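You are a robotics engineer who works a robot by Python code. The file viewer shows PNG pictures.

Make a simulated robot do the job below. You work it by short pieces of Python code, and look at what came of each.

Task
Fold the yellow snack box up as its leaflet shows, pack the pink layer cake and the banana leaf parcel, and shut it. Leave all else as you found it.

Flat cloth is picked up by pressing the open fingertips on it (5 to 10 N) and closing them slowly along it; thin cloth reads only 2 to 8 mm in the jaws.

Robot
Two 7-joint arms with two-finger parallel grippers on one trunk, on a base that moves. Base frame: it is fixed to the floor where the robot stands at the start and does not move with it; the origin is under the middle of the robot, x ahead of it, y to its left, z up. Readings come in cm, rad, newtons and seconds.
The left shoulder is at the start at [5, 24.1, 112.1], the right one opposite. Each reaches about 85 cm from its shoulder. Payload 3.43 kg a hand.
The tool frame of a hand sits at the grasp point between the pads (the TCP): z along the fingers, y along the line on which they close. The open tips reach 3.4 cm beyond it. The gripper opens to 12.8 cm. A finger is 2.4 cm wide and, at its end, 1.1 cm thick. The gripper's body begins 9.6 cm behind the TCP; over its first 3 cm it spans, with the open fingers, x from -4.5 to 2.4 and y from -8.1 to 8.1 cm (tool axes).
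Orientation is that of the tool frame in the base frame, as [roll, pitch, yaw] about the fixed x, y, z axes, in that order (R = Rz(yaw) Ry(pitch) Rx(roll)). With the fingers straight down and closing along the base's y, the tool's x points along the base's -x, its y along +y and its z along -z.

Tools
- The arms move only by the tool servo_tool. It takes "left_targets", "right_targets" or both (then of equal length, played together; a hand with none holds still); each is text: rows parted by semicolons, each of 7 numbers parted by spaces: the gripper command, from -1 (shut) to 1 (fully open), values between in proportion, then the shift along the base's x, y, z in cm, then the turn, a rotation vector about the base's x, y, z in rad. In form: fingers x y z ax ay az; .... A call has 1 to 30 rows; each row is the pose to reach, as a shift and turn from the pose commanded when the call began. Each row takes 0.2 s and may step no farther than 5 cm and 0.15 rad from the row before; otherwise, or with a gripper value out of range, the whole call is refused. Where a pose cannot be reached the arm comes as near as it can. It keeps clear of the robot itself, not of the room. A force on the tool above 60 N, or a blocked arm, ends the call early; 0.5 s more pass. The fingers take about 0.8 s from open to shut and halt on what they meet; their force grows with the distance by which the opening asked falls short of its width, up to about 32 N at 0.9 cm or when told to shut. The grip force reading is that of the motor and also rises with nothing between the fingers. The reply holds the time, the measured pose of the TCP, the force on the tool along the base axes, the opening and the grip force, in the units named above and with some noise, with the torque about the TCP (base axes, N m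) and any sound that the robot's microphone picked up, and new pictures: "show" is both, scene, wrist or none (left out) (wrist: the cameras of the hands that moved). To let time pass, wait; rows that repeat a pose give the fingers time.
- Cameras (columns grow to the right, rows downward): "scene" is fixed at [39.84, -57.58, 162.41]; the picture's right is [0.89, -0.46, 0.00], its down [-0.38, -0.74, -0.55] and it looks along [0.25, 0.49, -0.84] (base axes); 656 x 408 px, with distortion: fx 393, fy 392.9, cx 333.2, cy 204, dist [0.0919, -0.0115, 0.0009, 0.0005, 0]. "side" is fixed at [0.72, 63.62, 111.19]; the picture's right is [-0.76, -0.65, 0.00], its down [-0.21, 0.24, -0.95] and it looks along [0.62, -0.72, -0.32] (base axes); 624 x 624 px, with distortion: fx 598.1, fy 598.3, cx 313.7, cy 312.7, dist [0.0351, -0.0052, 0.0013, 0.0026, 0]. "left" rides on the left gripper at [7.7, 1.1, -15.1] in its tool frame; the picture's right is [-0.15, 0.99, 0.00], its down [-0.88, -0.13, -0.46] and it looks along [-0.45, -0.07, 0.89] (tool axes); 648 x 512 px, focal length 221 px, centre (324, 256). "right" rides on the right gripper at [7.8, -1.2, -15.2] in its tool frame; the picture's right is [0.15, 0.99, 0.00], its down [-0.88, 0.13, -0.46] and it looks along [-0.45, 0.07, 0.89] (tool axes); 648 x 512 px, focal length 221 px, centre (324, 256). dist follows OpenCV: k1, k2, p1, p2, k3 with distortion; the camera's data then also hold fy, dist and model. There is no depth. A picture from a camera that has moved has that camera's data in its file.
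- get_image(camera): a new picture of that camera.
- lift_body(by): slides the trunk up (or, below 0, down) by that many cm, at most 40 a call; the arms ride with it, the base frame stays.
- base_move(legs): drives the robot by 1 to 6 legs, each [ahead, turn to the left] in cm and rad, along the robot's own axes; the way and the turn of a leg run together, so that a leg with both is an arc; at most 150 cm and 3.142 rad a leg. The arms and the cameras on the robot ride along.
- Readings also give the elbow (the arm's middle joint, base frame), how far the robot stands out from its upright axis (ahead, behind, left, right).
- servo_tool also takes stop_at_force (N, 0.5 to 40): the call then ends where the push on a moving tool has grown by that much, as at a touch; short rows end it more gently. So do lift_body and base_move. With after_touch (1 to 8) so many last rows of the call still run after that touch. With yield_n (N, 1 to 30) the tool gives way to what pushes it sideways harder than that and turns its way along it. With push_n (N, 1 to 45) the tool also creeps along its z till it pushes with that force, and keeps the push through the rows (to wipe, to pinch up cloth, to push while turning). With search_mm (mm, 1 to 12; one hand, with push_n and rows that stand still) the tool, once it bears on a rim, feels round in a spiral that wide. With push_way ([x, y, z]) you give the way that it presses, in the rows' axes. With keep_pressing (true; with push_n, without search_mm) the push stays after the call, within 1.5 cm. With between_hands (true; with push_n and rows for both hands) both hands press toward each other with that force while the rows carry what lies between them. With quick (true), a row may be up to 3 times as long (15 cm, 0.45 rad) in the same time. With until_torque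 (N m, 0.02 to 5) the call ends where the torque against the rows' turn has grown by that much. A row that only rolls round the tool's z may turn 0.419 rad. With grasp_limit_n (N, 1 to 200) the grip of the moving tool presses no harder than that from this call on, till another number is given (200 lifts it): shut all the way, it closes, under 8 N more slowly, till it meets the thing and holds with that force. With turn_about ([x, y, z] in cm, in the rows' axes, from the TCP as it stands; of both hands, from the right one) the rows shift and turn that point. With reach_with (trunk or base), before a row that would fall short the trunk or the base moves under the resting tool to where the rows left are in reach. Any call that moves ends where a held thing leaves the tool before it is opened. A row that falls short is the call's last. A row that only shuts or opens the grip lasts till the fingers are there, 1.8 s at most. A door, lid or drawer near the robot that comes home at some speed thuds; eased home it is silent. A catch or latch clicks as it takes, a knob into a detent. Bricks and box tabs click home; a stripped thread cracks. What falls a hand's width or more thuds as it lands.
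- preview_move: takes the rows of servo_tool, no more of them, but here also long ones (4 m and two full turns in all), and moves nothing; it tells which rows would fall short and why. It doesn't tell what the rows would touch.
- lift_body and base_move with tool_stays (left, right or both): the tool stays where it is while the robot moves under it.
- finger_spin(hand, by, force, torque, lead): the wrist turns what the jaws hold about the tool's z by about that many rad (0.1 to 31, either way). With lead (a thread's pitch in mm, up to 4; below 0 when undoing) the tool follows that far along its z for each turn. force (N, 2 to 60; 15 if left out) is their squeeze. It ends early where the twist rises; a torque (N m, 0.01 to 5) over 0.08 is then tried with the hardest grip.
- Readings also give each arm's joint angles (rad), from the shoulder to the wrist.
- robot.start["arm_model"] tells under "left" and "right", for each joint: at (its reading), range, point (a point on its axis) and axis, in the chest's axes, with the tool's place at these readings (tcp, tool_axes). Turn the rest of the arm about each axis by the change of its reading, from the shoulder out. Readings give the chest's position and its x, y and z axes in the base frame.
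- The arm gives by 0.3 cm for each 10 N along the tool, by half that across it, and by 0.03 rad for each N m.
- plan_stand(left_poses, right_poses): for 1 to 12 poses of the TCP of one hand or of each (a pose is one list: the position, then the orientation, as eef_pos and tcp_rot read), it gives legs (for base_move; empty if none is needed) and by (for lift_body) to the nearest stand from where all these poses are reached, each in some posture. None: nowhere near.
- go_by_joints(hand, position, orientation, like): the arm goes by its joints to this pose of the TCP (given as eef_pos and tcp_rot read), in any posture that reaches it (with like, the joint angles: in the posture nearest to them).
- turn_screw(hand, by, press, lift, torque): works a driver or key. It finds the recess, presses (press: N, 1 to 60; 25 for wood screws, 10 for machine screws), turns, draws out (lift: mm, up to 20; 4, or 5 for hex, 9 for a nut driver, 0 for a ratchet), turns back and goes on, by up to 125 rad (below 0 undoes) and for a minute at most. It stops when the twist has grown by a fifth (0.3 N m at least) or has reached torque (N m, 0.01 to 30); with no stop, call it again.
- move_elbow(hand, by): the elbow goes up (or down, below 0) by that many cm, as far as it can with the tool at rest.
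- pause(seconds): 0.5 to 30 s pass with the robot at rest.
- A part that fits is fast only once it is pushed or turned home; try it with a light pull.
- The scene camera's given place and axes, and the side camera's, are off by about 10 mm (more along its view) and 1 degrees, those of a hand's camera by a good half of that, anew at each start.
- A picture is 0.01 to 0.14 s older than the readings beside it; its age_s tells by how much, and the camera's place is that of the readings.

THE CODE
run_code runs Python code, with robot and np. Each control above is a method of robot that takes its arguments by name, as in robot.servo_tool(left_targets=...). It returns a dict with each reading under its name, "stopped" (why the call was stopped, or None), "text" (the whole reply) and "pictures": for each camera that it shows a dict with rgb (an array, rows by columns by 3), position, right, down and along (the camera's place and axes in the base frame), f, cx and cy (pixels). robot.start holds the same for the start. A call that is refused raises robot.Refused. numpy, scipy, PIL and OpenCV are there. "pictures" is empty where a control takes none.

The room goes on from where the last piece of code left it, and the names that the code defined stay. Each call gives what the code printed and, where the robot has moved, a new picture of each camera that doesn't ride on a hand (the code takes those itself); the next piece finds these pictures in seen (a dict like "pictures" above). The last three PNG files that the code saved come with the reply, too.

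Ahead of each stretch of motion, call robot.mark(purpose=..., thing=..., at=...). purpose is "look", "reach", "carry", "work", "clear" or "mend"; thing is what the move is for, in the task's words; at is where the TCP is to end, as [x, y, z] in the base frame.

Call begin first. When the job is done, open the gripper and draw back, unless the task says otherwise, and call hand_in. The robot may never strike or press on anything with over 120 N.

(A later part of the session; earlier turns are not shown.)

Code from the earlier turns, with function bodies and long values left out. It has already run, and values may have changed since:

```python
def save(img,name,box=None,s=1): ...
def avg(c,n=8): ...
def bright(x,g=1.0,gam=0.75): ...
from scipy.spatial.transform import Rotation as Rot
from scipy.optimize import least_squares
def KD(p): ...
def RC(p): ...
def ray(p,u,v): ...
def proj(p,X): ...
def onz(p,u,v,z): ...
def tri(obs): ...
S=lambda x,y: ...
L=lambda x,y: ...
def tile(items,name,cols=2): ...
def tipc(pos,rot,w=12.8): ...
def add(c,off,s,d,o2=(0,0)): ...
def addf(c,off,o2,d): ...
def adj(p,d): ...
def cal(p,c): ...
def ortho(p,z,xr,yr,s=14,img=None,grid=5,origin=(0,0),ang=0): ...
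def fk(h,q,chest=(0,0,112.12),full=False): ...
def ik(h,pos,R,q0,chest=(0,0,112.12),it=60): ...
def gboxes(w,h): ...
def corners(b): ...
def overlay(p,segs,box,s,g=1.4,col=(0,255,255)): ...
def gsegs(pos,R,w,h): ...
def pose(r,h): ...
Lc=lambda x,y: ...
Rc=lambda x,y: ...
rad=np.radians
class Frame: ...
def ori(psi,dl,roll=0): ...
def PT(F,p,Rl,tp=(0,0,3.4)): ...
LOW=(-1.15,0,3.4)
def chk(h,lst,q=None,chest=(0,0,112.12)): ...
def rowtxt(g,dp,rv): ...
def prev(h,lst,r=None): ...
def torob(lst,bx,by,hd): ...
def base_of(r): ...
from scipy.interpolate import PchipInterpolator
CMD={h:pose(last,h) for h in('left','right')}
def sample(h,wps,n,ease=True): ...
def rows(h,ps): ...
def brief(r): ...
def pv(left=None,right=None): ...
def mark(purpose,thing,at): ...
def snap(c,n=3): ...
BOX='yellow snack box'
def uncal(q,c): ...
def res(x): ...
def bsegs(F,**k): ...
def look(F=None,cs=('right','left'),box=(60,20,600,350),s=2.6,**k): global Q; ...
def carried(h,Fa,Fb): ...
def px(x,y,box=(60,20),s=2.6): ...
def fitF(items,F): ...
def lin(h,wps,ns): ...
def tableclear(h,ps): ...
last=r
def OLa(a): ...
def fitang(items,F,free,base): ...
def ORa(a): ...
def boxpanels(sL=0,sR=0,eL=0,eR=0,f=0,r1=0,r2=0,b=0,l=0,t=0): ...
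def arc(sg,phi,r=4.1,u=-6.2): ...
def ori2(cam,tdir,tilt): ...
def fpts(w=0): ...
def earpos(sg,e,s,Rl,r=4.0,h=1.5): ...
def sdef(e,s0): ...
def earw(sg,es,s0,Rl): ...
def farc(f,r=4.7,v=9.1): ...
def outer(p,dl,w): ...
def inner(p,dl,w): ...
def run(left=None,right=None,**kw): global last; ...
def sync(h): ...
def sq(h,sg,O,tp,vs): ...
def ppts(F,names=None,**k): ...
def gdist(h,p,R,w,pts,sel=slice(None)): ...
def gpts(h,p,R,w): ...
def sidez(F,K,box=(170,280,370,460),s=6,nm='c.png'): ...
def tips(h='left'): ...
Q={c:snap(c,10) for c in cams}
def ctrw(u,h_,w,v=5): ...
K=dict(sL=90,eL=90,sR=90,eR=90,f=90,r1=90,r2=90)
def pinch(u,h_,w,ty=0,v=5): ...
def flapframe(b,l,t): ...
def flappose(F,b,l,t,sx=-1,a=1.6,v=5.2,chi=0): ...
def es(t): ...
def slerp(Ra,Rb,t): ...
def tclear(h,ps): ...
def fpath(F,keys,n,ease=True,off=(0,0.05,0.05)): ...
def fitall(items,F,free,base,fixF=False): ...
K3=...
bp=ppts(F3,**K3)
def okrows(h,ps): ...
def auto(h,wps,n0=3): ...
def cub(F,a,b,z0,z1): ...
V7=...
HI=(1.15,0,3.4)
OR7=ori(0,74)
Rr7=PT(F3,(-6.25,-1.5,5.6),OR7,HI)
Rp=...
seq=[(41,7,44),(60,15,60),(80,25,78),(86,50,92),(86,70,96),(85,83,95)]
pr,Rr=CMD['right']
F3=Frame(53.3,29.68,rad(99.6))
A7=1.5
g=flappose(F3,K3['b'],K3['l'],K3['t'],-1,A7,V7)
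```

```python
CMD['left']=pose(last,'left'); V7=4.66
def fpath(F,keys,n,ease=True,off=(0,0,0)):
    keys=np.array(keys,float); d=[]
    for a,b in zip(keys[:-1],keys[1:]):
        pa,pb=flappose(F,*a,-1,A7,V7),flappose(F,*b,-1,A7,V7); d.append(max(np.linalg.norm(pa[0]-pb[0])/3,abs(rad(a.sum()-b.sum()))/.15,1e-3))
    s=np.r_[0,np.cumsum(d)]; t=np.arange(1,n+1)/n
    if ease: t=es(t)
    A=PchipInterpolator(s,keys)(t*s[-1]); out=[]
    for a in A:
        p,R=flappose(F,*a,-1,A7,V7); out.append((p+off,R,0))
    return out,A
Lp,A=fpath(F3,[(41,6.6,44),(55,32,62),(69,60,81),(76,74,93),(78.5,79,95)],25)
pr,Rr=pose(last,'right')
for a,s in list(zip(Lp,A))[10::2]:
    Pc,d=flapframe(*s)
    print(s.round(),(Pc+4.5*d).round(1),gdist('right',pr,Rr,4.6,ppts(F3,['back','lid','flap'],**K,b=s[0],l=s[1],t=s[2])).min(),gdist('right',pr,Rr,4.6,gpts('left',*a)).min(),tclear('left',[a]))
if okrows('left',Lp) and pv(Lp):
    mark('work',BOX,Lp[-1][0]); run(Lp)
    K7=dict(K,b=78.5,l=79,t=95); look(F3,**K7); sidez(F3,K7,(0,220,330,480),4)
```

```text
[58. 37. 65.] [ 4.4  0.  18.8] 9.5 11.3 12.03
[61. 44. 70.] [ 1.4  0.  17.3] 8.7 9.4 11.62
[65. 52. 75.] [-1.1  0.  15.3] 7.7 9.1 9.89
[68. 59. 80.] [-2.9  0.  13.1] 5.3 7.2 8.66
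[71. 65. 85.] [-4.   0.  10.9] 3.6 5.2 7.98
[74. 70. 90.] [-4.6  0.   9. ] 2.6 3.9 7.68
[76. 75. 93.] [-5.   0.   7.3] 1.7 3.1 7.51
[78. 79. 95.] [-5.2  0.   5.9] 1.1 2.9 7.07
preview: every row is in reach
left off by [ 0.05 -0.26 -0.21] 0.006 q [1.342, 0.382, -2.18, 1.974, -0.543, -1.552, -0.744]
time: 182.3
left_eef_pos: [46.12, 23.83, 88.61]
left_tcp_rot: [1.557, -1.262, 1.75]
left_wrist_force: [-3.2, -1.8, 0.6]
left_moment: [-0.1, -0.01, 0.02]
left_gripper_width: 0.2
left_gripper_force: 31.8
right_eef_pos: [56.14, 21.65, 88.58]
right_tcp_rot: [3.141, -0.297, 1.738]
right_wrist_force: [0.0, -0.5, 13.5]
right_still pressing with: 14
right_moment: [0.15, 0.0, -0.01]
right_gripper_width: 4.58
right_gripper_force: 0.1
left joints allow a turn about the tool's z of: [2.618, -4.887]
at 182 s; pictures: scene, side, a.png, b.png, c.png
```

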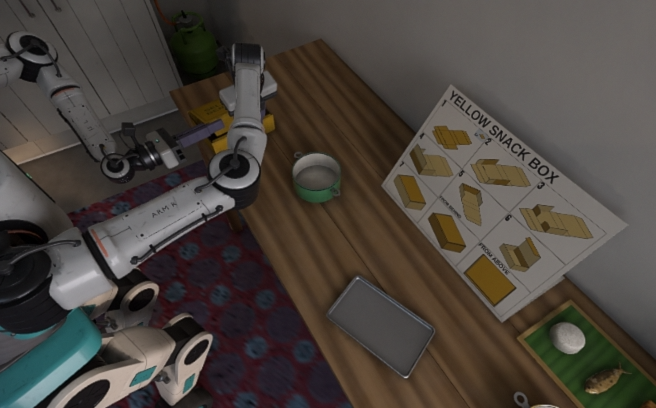

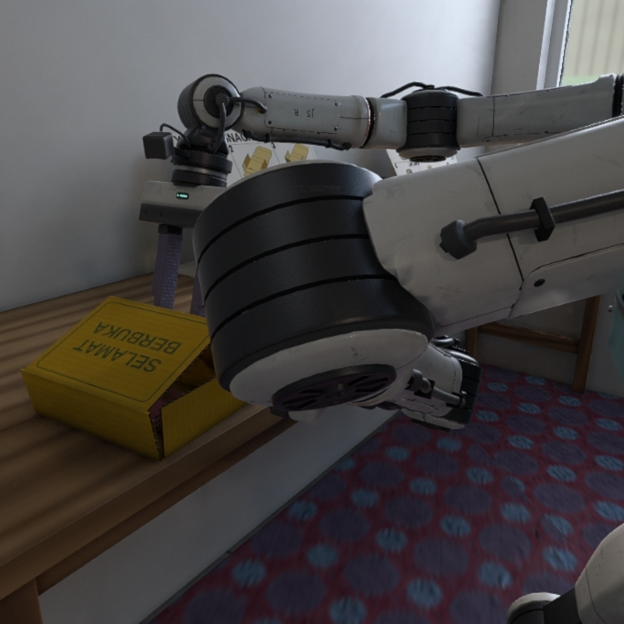

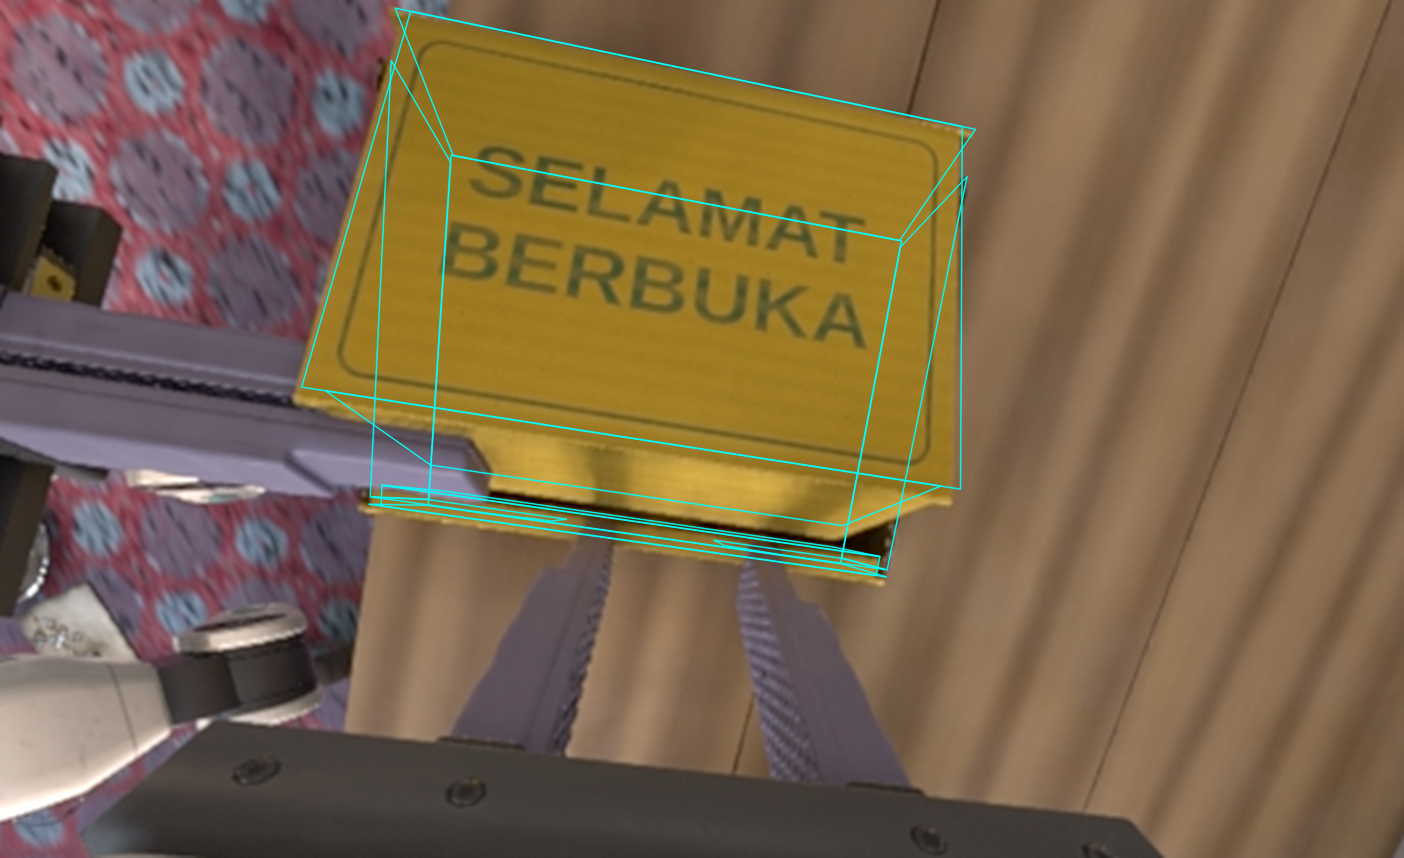

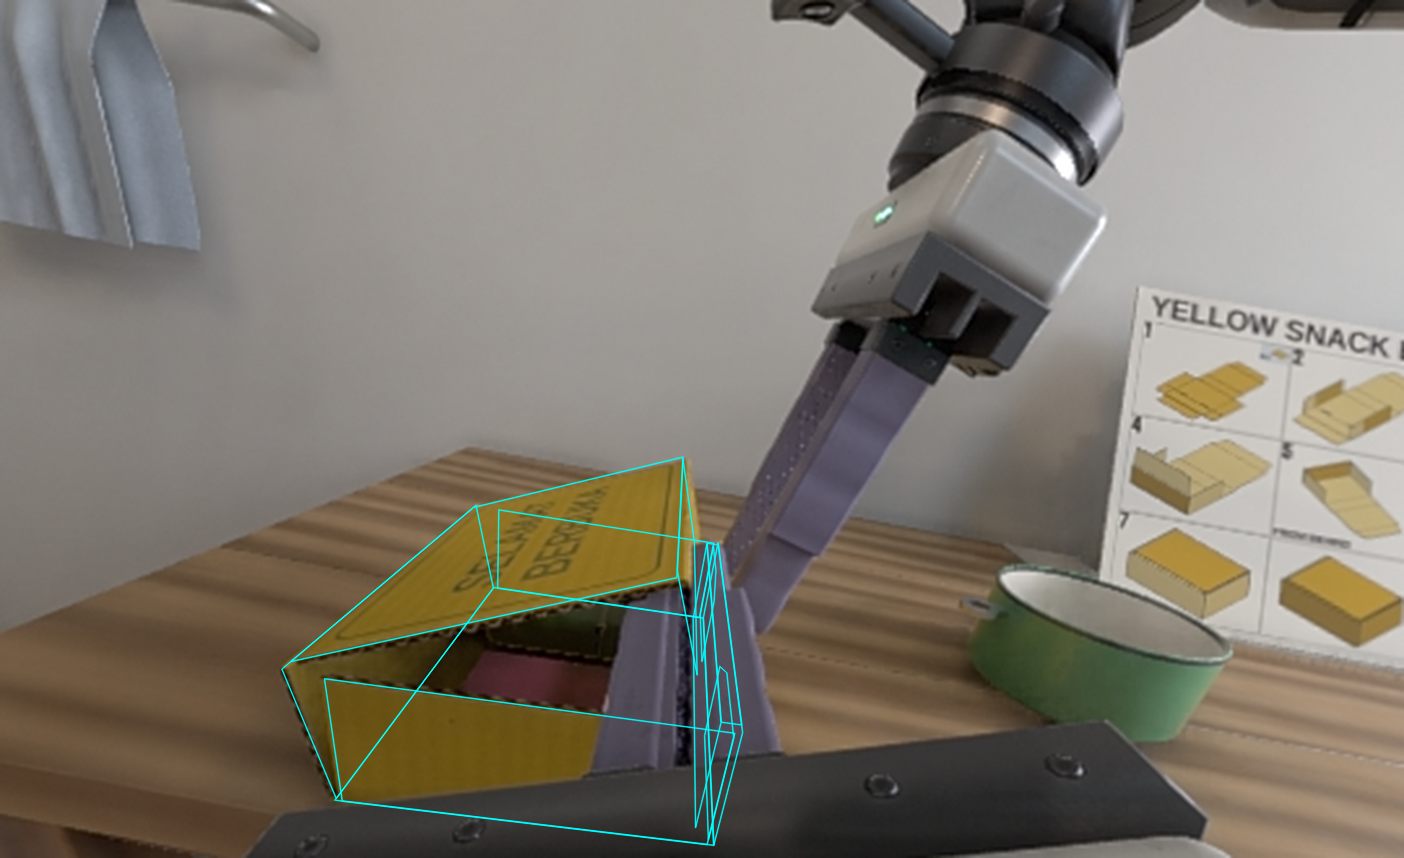

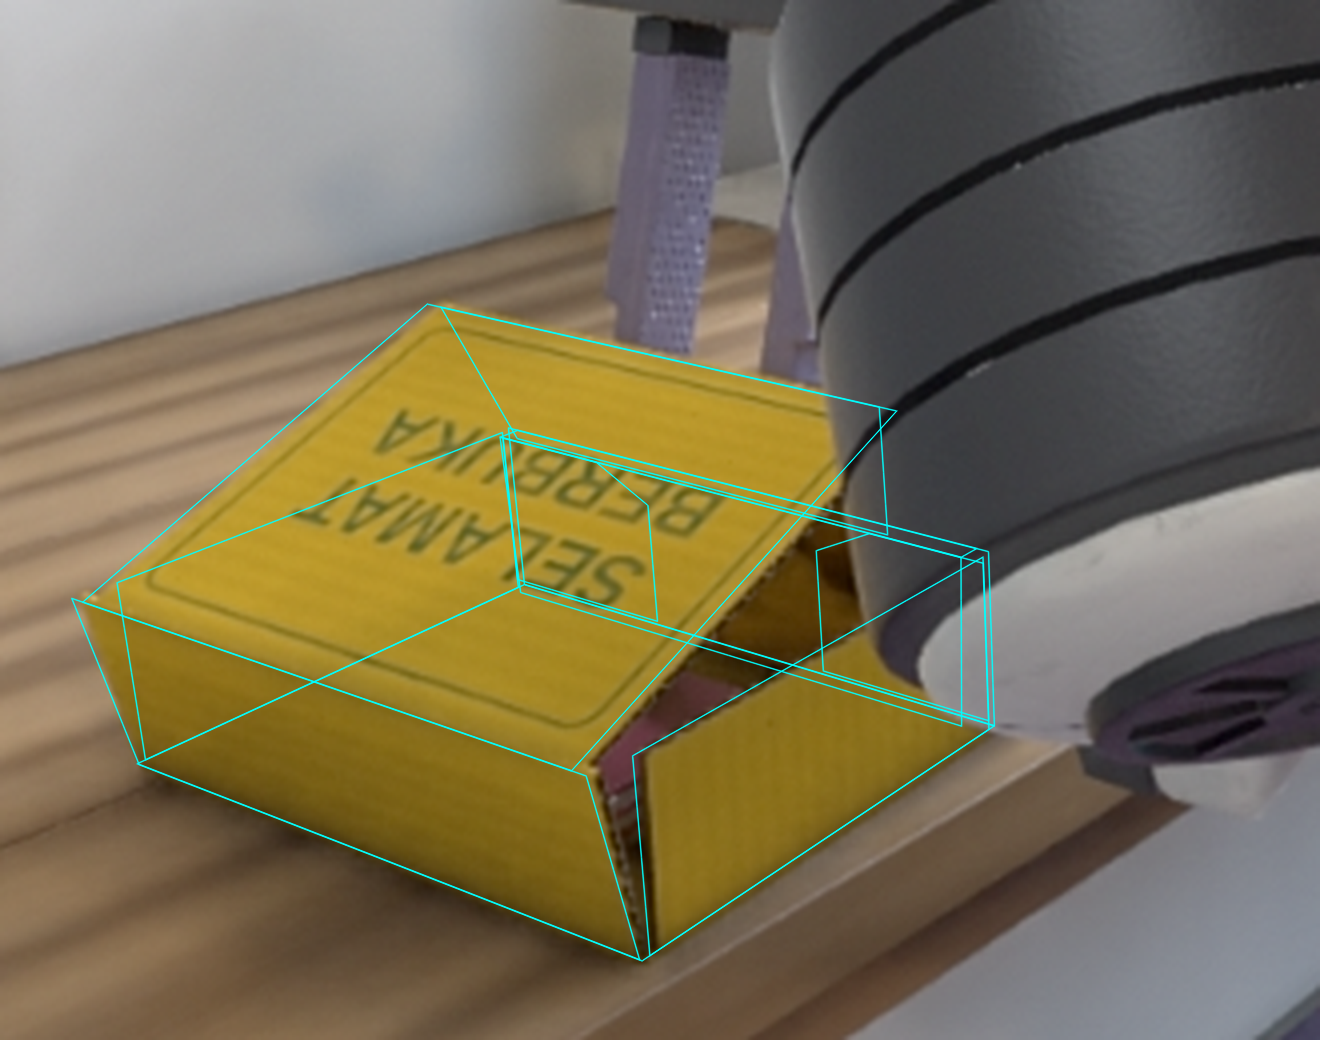

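```python
Lp,A=fpath(F3,[(78.5,79,95),(79.7,83.2,95),(81,87,95),(81.5,89,95)],7,ease=False)
for s in A:
    Pc,d=flapframe(*s); print(s.round(1),Pc.round(2),(Pc+4.5*d).round(2))
if pv(Lp):
    mark('work',BOX,Lp[-1][0]); run(Lp,stop_at_force=5)
    def blt(F):
        p,R=pose(last,'left'); d=F.R.T@(-R[:,0]); B=np.degrees(np.arctan2(d[2],d[0]))%360; Pc=F.l(p+3.4*R[:,2])-A7*d
        s=least_squares(lambda a:(flapframe(a[0],a[1],0)[0]-Pc)[[0,2]],[80,80]).x; print('Pc',Pc,'blt',s,B-s.sum()); return dict(K,b=s[0],l=s[1],t=B-s.sum())
    K7=blt(F3); look(F3,**K7); sidez(F3,K7,(0,220,330,480),4)
```

```text
[78.9 80.5 95. ] [-4.04  0.    9.78] [-5.26  0.    5.44]
[79.3 81.9 95. ] [-4.22  0.    9.4 ] [-5.29  0.    5.03]
[79.7 83.3 95. ] [-4.39  0.    9.01] [-5.32  0.    4.61]
[80.2 84.7 95. ] [-4.55  0.    8.62] [-5.33  0.    4.19]
[80.7 86.1 95. ] [-4.69  0.    8.23] [-5.33  0.    3.78]
[81.1 87.5 95. ] [-4.82  0.    7.84] [-5.32  0.    3.36]
[81.5 89.  95. ] [-4.93  0.    7.44] [-5.28  0.    2.95]
preview: every row is in reach
left off by [ 0.11 -0.05  0.87] 0.067 q [1.286, 0.358, -2.175, 1.918, -0.576, -1.548, -0.901]
time: 184.2
left_eef_pos: [46.3, 23.31, 86.91]
left_tcp_rot: [1.542, -1.425, 1.766]
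left_wrist_force: [-1.8, -0.7, 0.6]
left_moment: [-0.05, 0.08, 0.0]
left_gripper_width: 0.2
left_gripper_force: 32.1
right_eef_pos: [56.14, 21.65, 88.58]
right_tcp_rot: [3.141, -0.297, 1.738]
right_wrist_force: [0.5, -1.2, 14.1]
right_still pressing with: 14
right_moment: [0.19, -0.02, -0.05]
right_gripper_width: 4.58
right_gripper_force: 0.1
left joints allow a turn about the tool's z of: [2.443, -4.887]
stopped in row 7 (left hand): the force on the tool changed by as much as was asked; the commanded pose now lies on the row's line, as far along as the tool got
Pc [-4.898  4.57   8.308] blt [83.037 83.54 ] 95.07253729893239
at 184 s; pictures: scene, side, a.png, b.png, c.png
```

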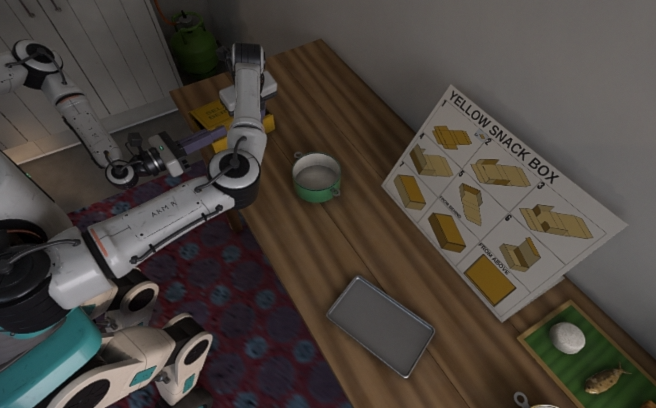

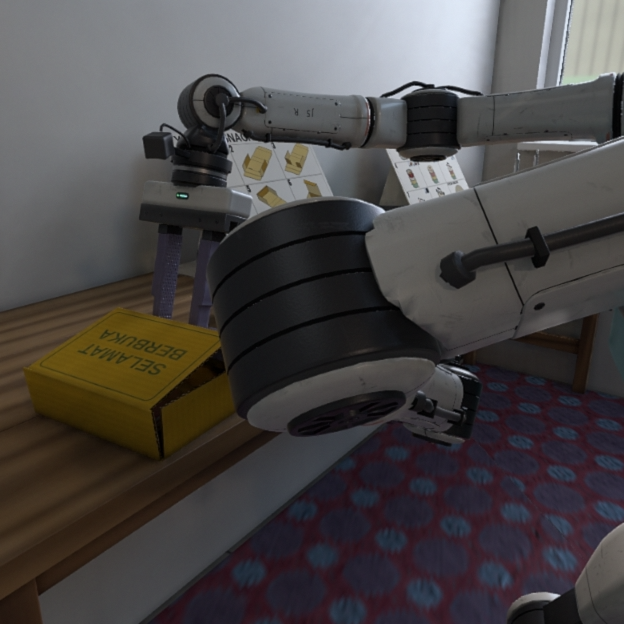

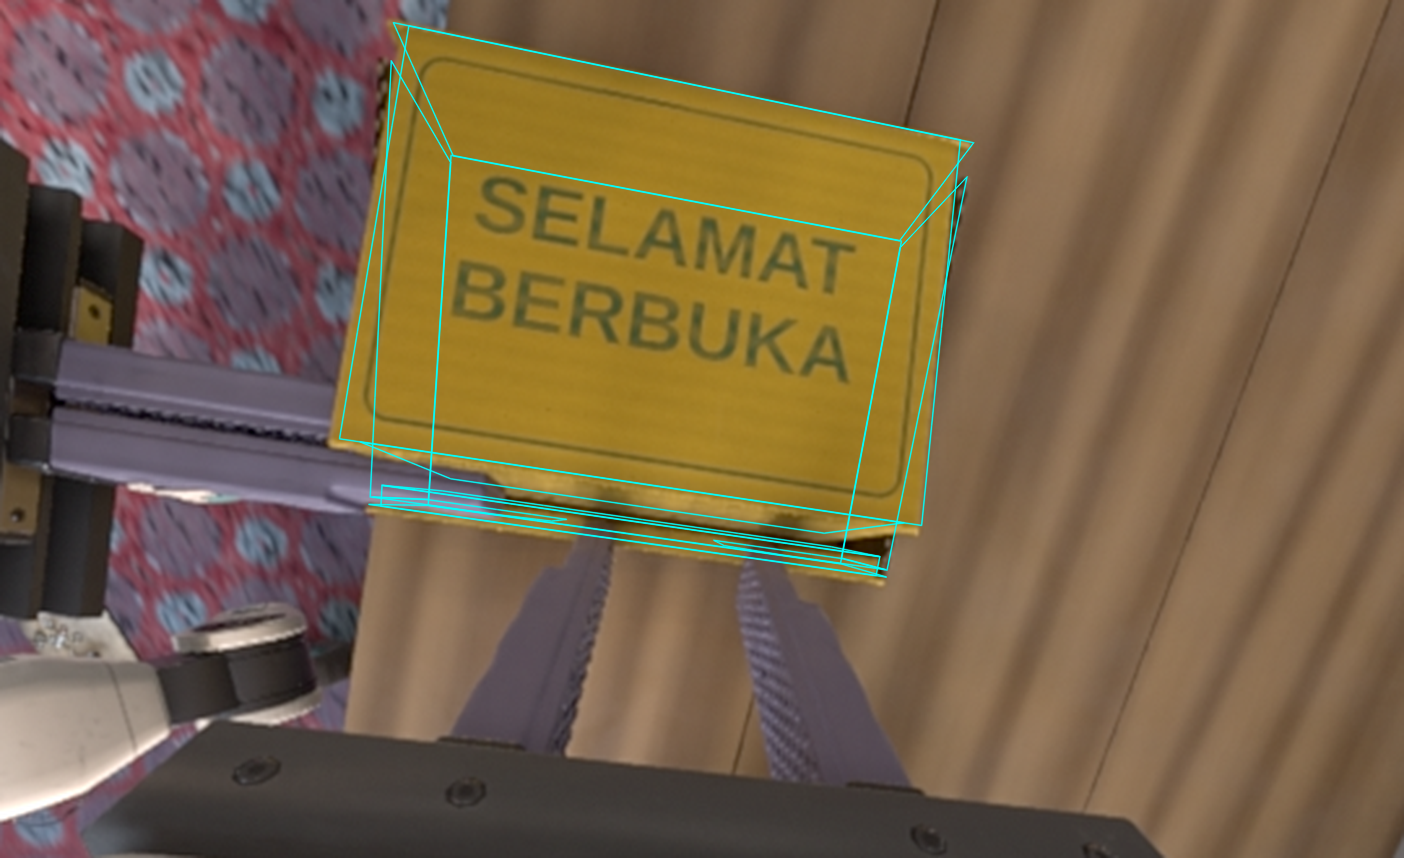

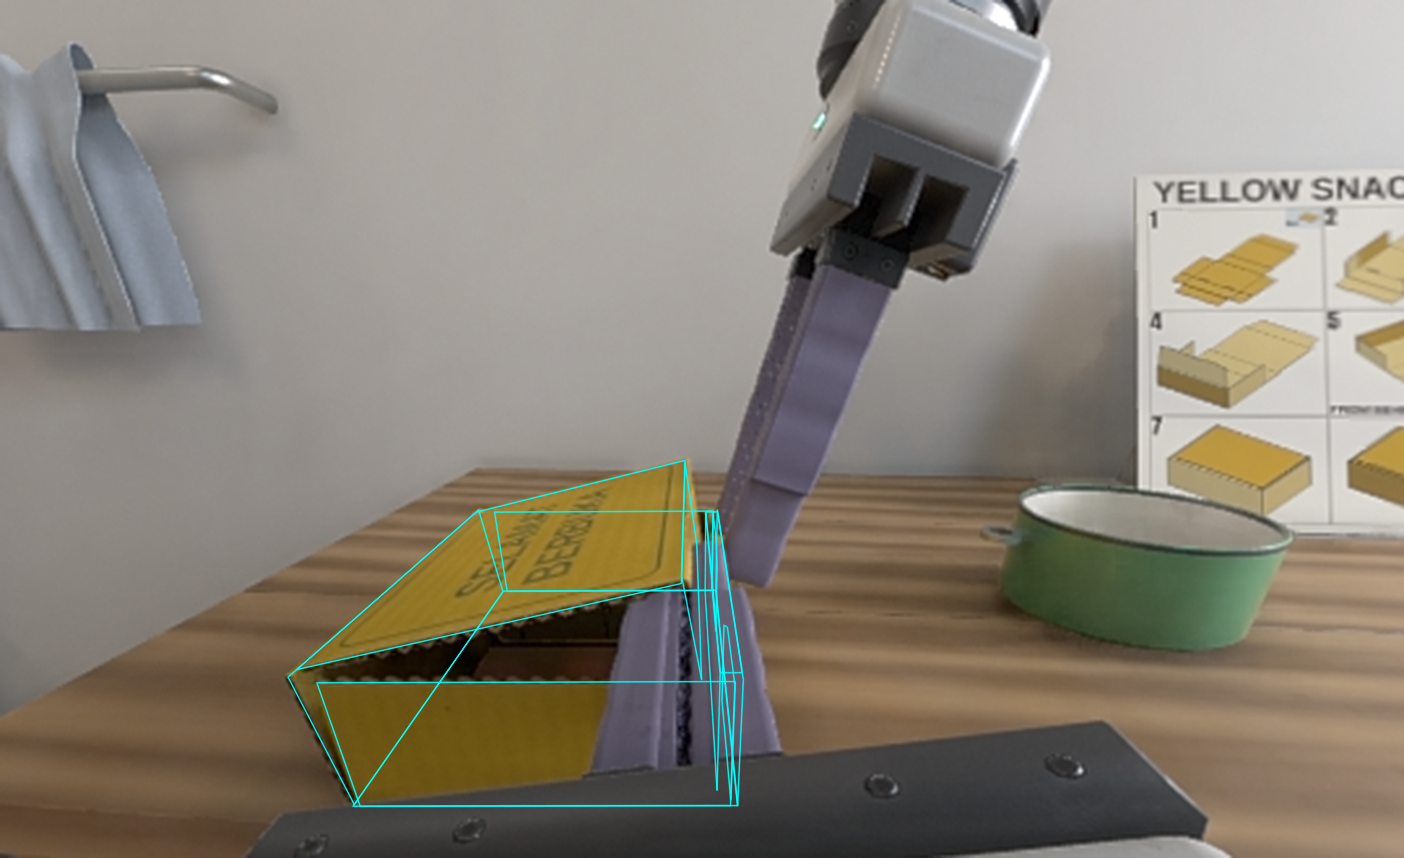

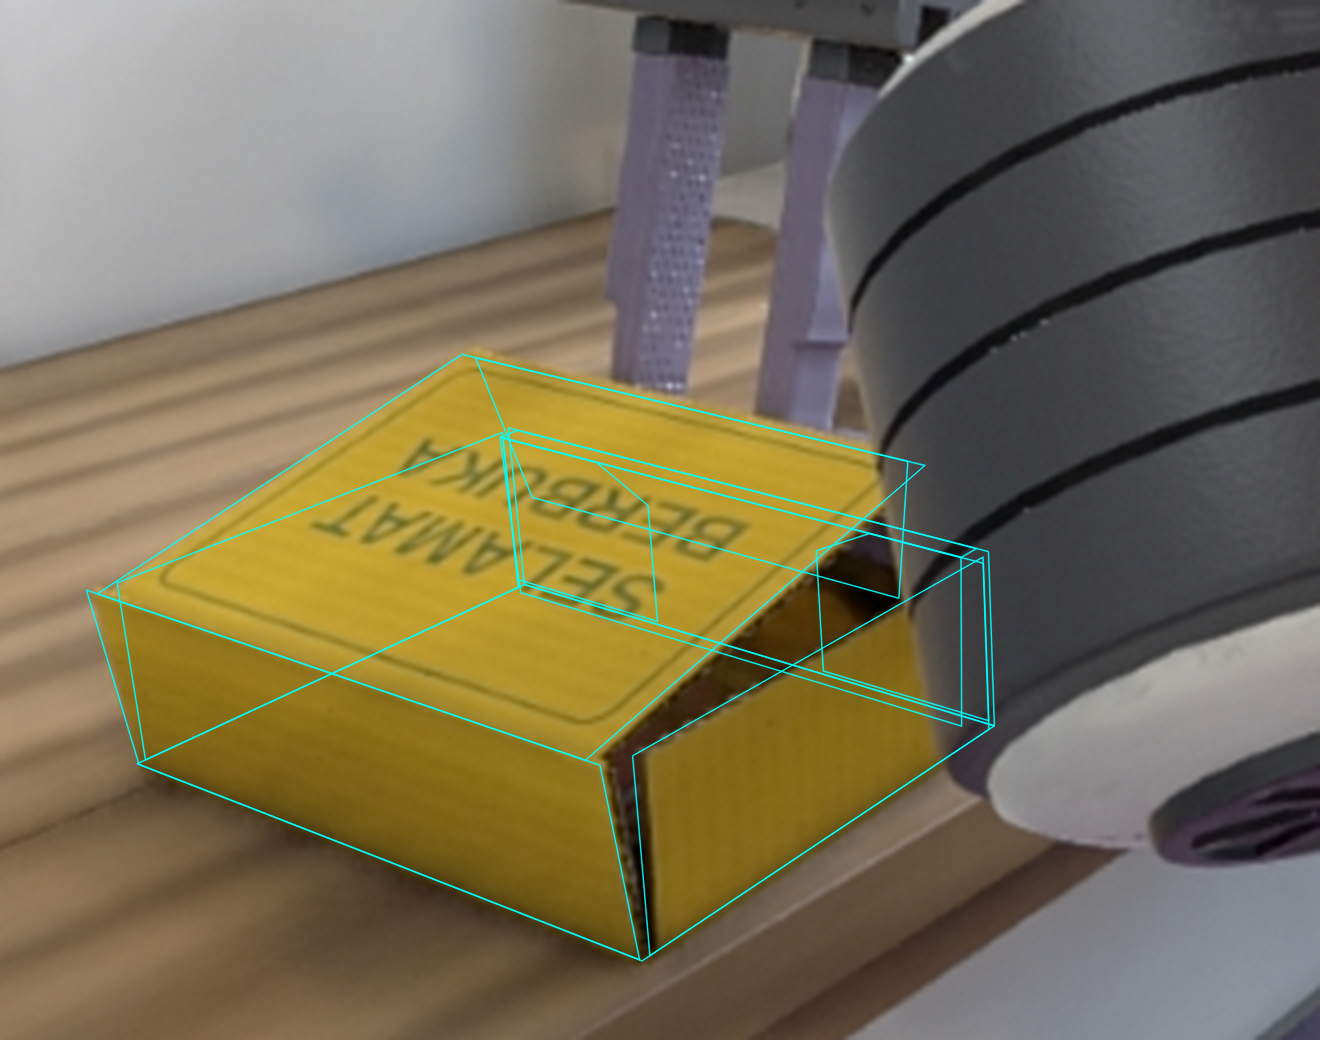

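```python
pl,Rl_=CMD['left']
mark('work',BOX,pl)
run(left=[(pl-[0,0,.25],Rl_,0),(pl-[0,0,.45],Rl_,0)])
CMD['right']=(np.array([56.1,21.75,87.5]),Rot.from_euler('xyz',[-3.137,-.281,1.739]).as_matrix())
tl=PT(F3,(-3.9,-1.0,8.9),OR7,LOW)
Rp=sample('right',[(*PT(F3,(-8.5,-1.4,8.6),OR7,LOW),4.6),(*PT(F3,(-6.3,-1.2,9.9),OR7,LOW),4.6),(*tl,4.6)],8)
bp=ppts(F3,**K7); print([float(gdist('right',*b,bp).min()) for b in Rp])
if 2<last['left_wrist_force'][2]<16 and pv(right=Rp):
    mark('reach',BOX,tl[0]); run(right=Rp); sync('right')
    K7=blt(F3); look(F3,**K7); sidez(F3,K7,(0,220,330,480),4)
```

```text
left off by [-0.01 -0.02  0.53] 0.002 q [1.283, 0.356, -2.175, 1.913, -0.579, -1.545, -0.901]
time: 184.7
left_eef_pos: [46.29, 23.29, 86.99]
left_tcp_rot: [1.538, -1.426, 1.769]
left_wrist_force: [-3.5, 1.6, 10.2]
left_moment: [0.04, 0.32, 0.01]
left_gripper_width: 0.2
left_gripper_force: 32.3
right_eef_pos: [56.14, 21.65, 88.58]
right_tcp_rot: [3.139, -0.297, 1.738]
right_wrist_force: [0.7, 0.2, 13.5]
right_still pressing with: 14
right_moment: [0.21, 0.08, -0.02]
right_gripper_width: 4.58
right_gripper_force: 0.0
left joints allow a turn about the tool's z of: [2.443, -4.887]
[0.1, 1.1, 1.3, 1.7, 2.0, 1.7, 1.2, 0.9]
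preview: every row is in reach
right off by [ 0.04 -0.02  0.11] 0.005 q [1.539, 0.047, -1.351, 0.808, -1.599, 1.471, -0.571]
time: 187.5
left_eef_pos: [46.32, 23.29, 86.98]
left_tcp_rot: [1.538, -1.425, 1.769]
left_wrist_force: [-4.2, -0.4, 11.0]
left_moment: [0.06, 0.34, 0.0]
left_gripper_width: 0.2
left_gripper_force: 32.1
right_eef_pos: [54.95, 26.15, 92.7]
right_tcp_rot: [3.137, -0.277, 1.739]
right_wrist_force: [0.3, -0.6, -0.7]
right_moment: [0.01, 0.0, 0.0]
right_gripper_width: 4.58
right_gripper_force: 0.2
right joints allow a turn about the tool's z of: [3.491, -2.443]
Pc [-4.925  4.555  8.38 ] blt [83.491 82.775] 95.38400909343122
at 187 s; pictures: scene, side, a.png, b.png, c.png
```

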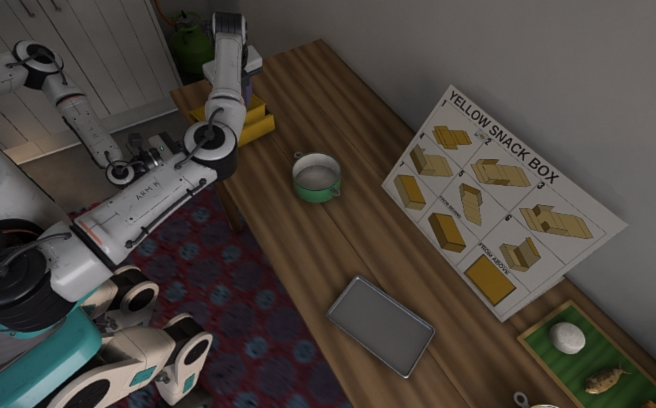

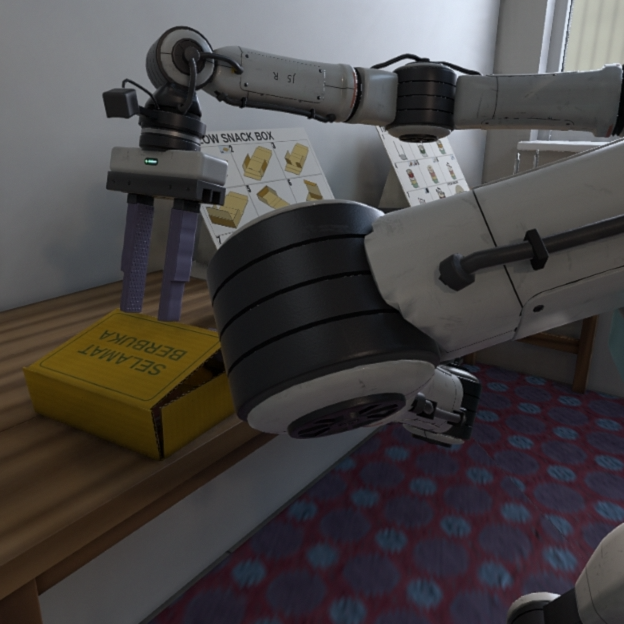

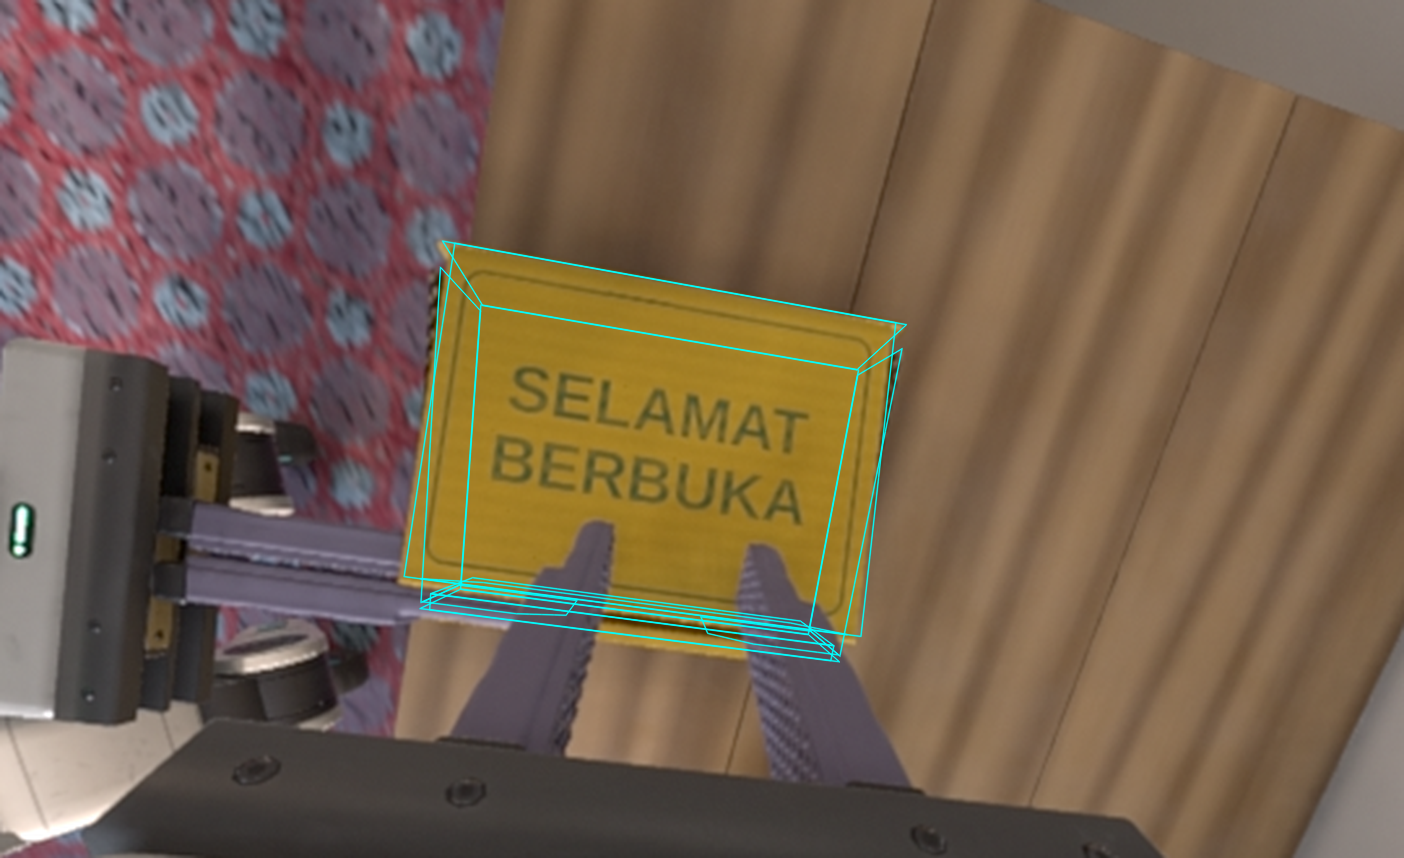

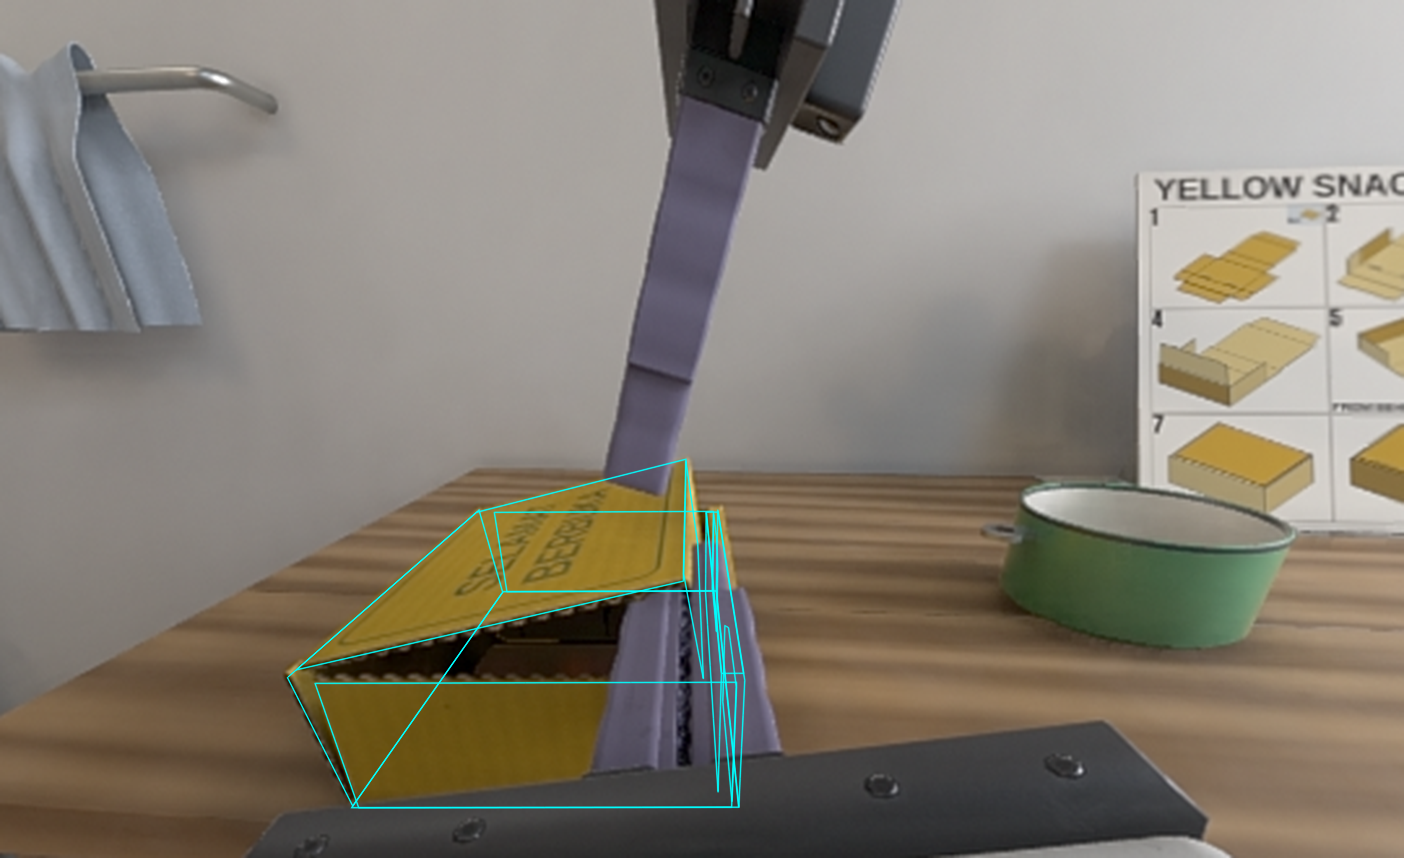

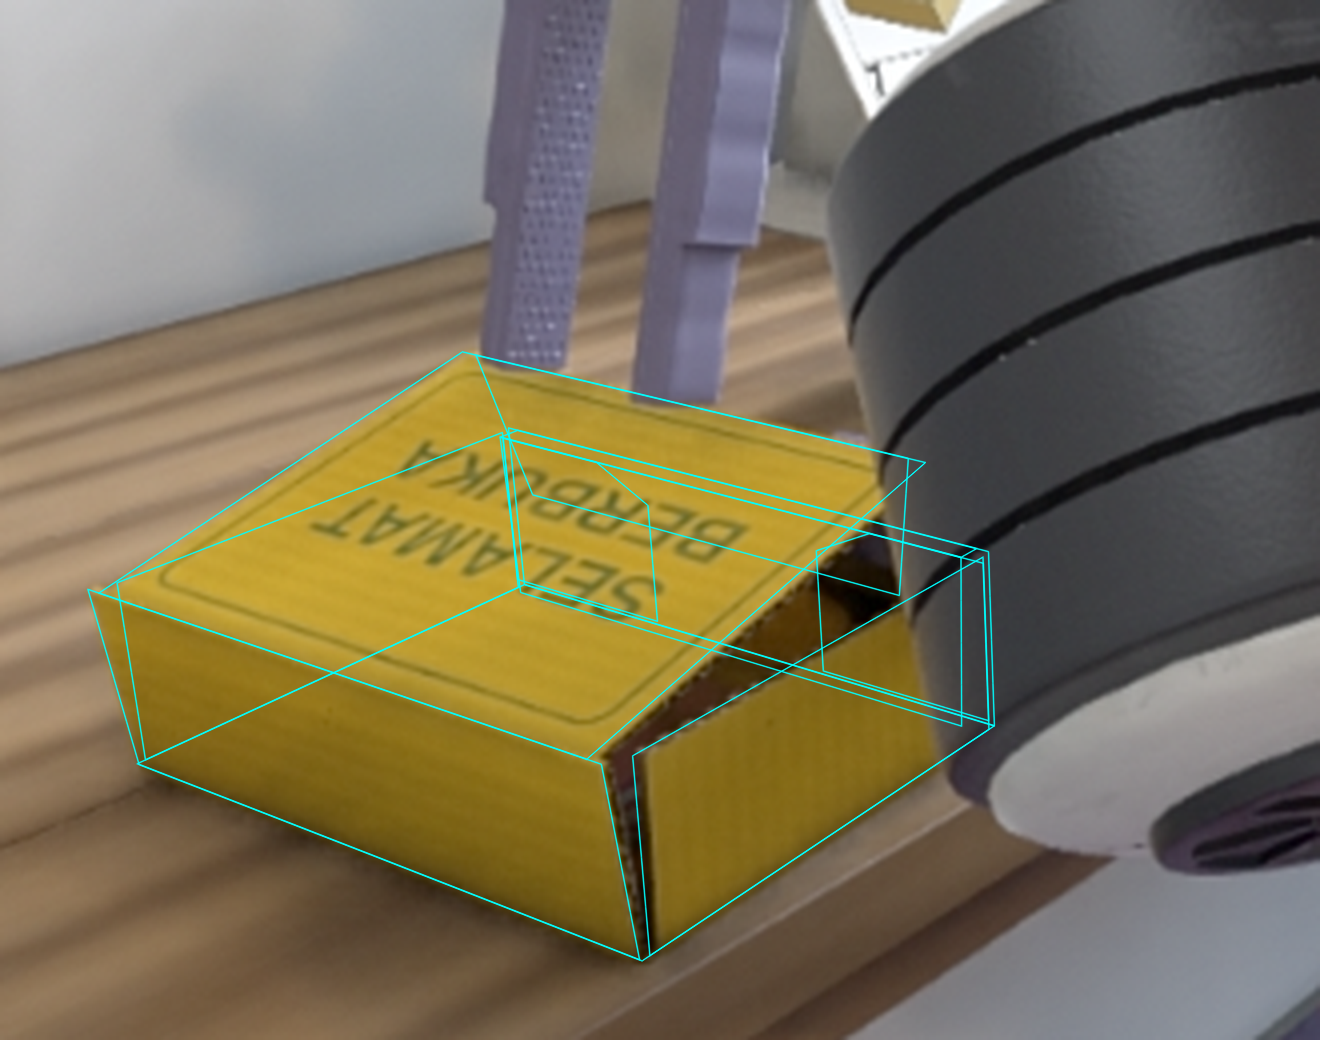

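```python
pr,Rr=CMD['right']
run(right=[(pr-[0,0,.35],Rr,4.6),(pr-[0,0,.55],Rr,4.6)])
pl,Rl_=CMD['left']
nout=Rl_[:,1]*np.sign(-(F3.R.T@Rl_[:,1])[0]); zz=Rl_[:,2]; print(F3.R.T@nout)
p1=pl+[0,0,.55]+.6*nout
mark('clear',BOX,p1-7*zz)
run(left=[(pl+[0,0,.45],Rl_,1.4),(pl+[0,0,.52]+.5*nout,Rl_,1.4),(p1,Rl_,1.4),(p1-.5*zz,Rl_,1.4),(p1-1.6*zz,Rl_,1.4)])
look(F3,**K7); sidez(F3,K7,(0,220,330,480),4)
```

```text
right off by [ 0.09 -0.19 -0.17] 0.002 q [1.529, 0.054, -1.354, 0.82, -1.602, 1.463, -0.565]
time: 188.1
left_eef_pos: [46.32, 23.29, 86.98]
left_tcp_rot: [1.538, -1.425, 1.769]
left_wrist_force: [-4.3, 0.6, 11.3]
left_moment: [0.05, 0.3, 0.02]
left_gripper_width: 0.2
left_gripper_force: 31.9
right_eef_pos: [55.04, 25.96, 91.98]
right_tcp_rot: [3.139, -0.277, 1.739]
right_wrist_force: [0.1, 0.3, -0.2]
right_moment: [-0.01, 0.01, -0.01]
right_gripper_width: 4.58
right_gripper_force: 0.1
right joints allow a turn about the tool's z of: [3.491, -2.443]
[-0.989  0.001  0.145]
left off by [ 0.12 -0.16 -0.03] 0.008 q [1.267, 0.354, -2.171, 1.963, -0.586, -1.595, -0.93]
time: 190.1
left_eef_pos: [44.94, 22.3, 87.06]
left_tcp_rot: [1.58, -1.419, 1.728]
left_wrist_force: [0.9, 1.4, -0.7]
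left_moment: [-0.05, 0.06, 0.02]
left_gripper_width: 1.36
left_gripper_force: 1.0
right_eef_pos: [55.09, 26.0, 91.99]
right_tcp_rot: [3.14, -0.277, 1.74]
right_wrist_force: [-0.4, 0.0, 1.0]
right_moment: [0.01, 0.06, 0.0]
right_gripper_width: 4.59
right_gripper_force: 0.3
left joints allow a turn about the tool's z of: [2.443, -4.887]
at 190 s; pictures: scene, side, a.png, b.png, c.png
```

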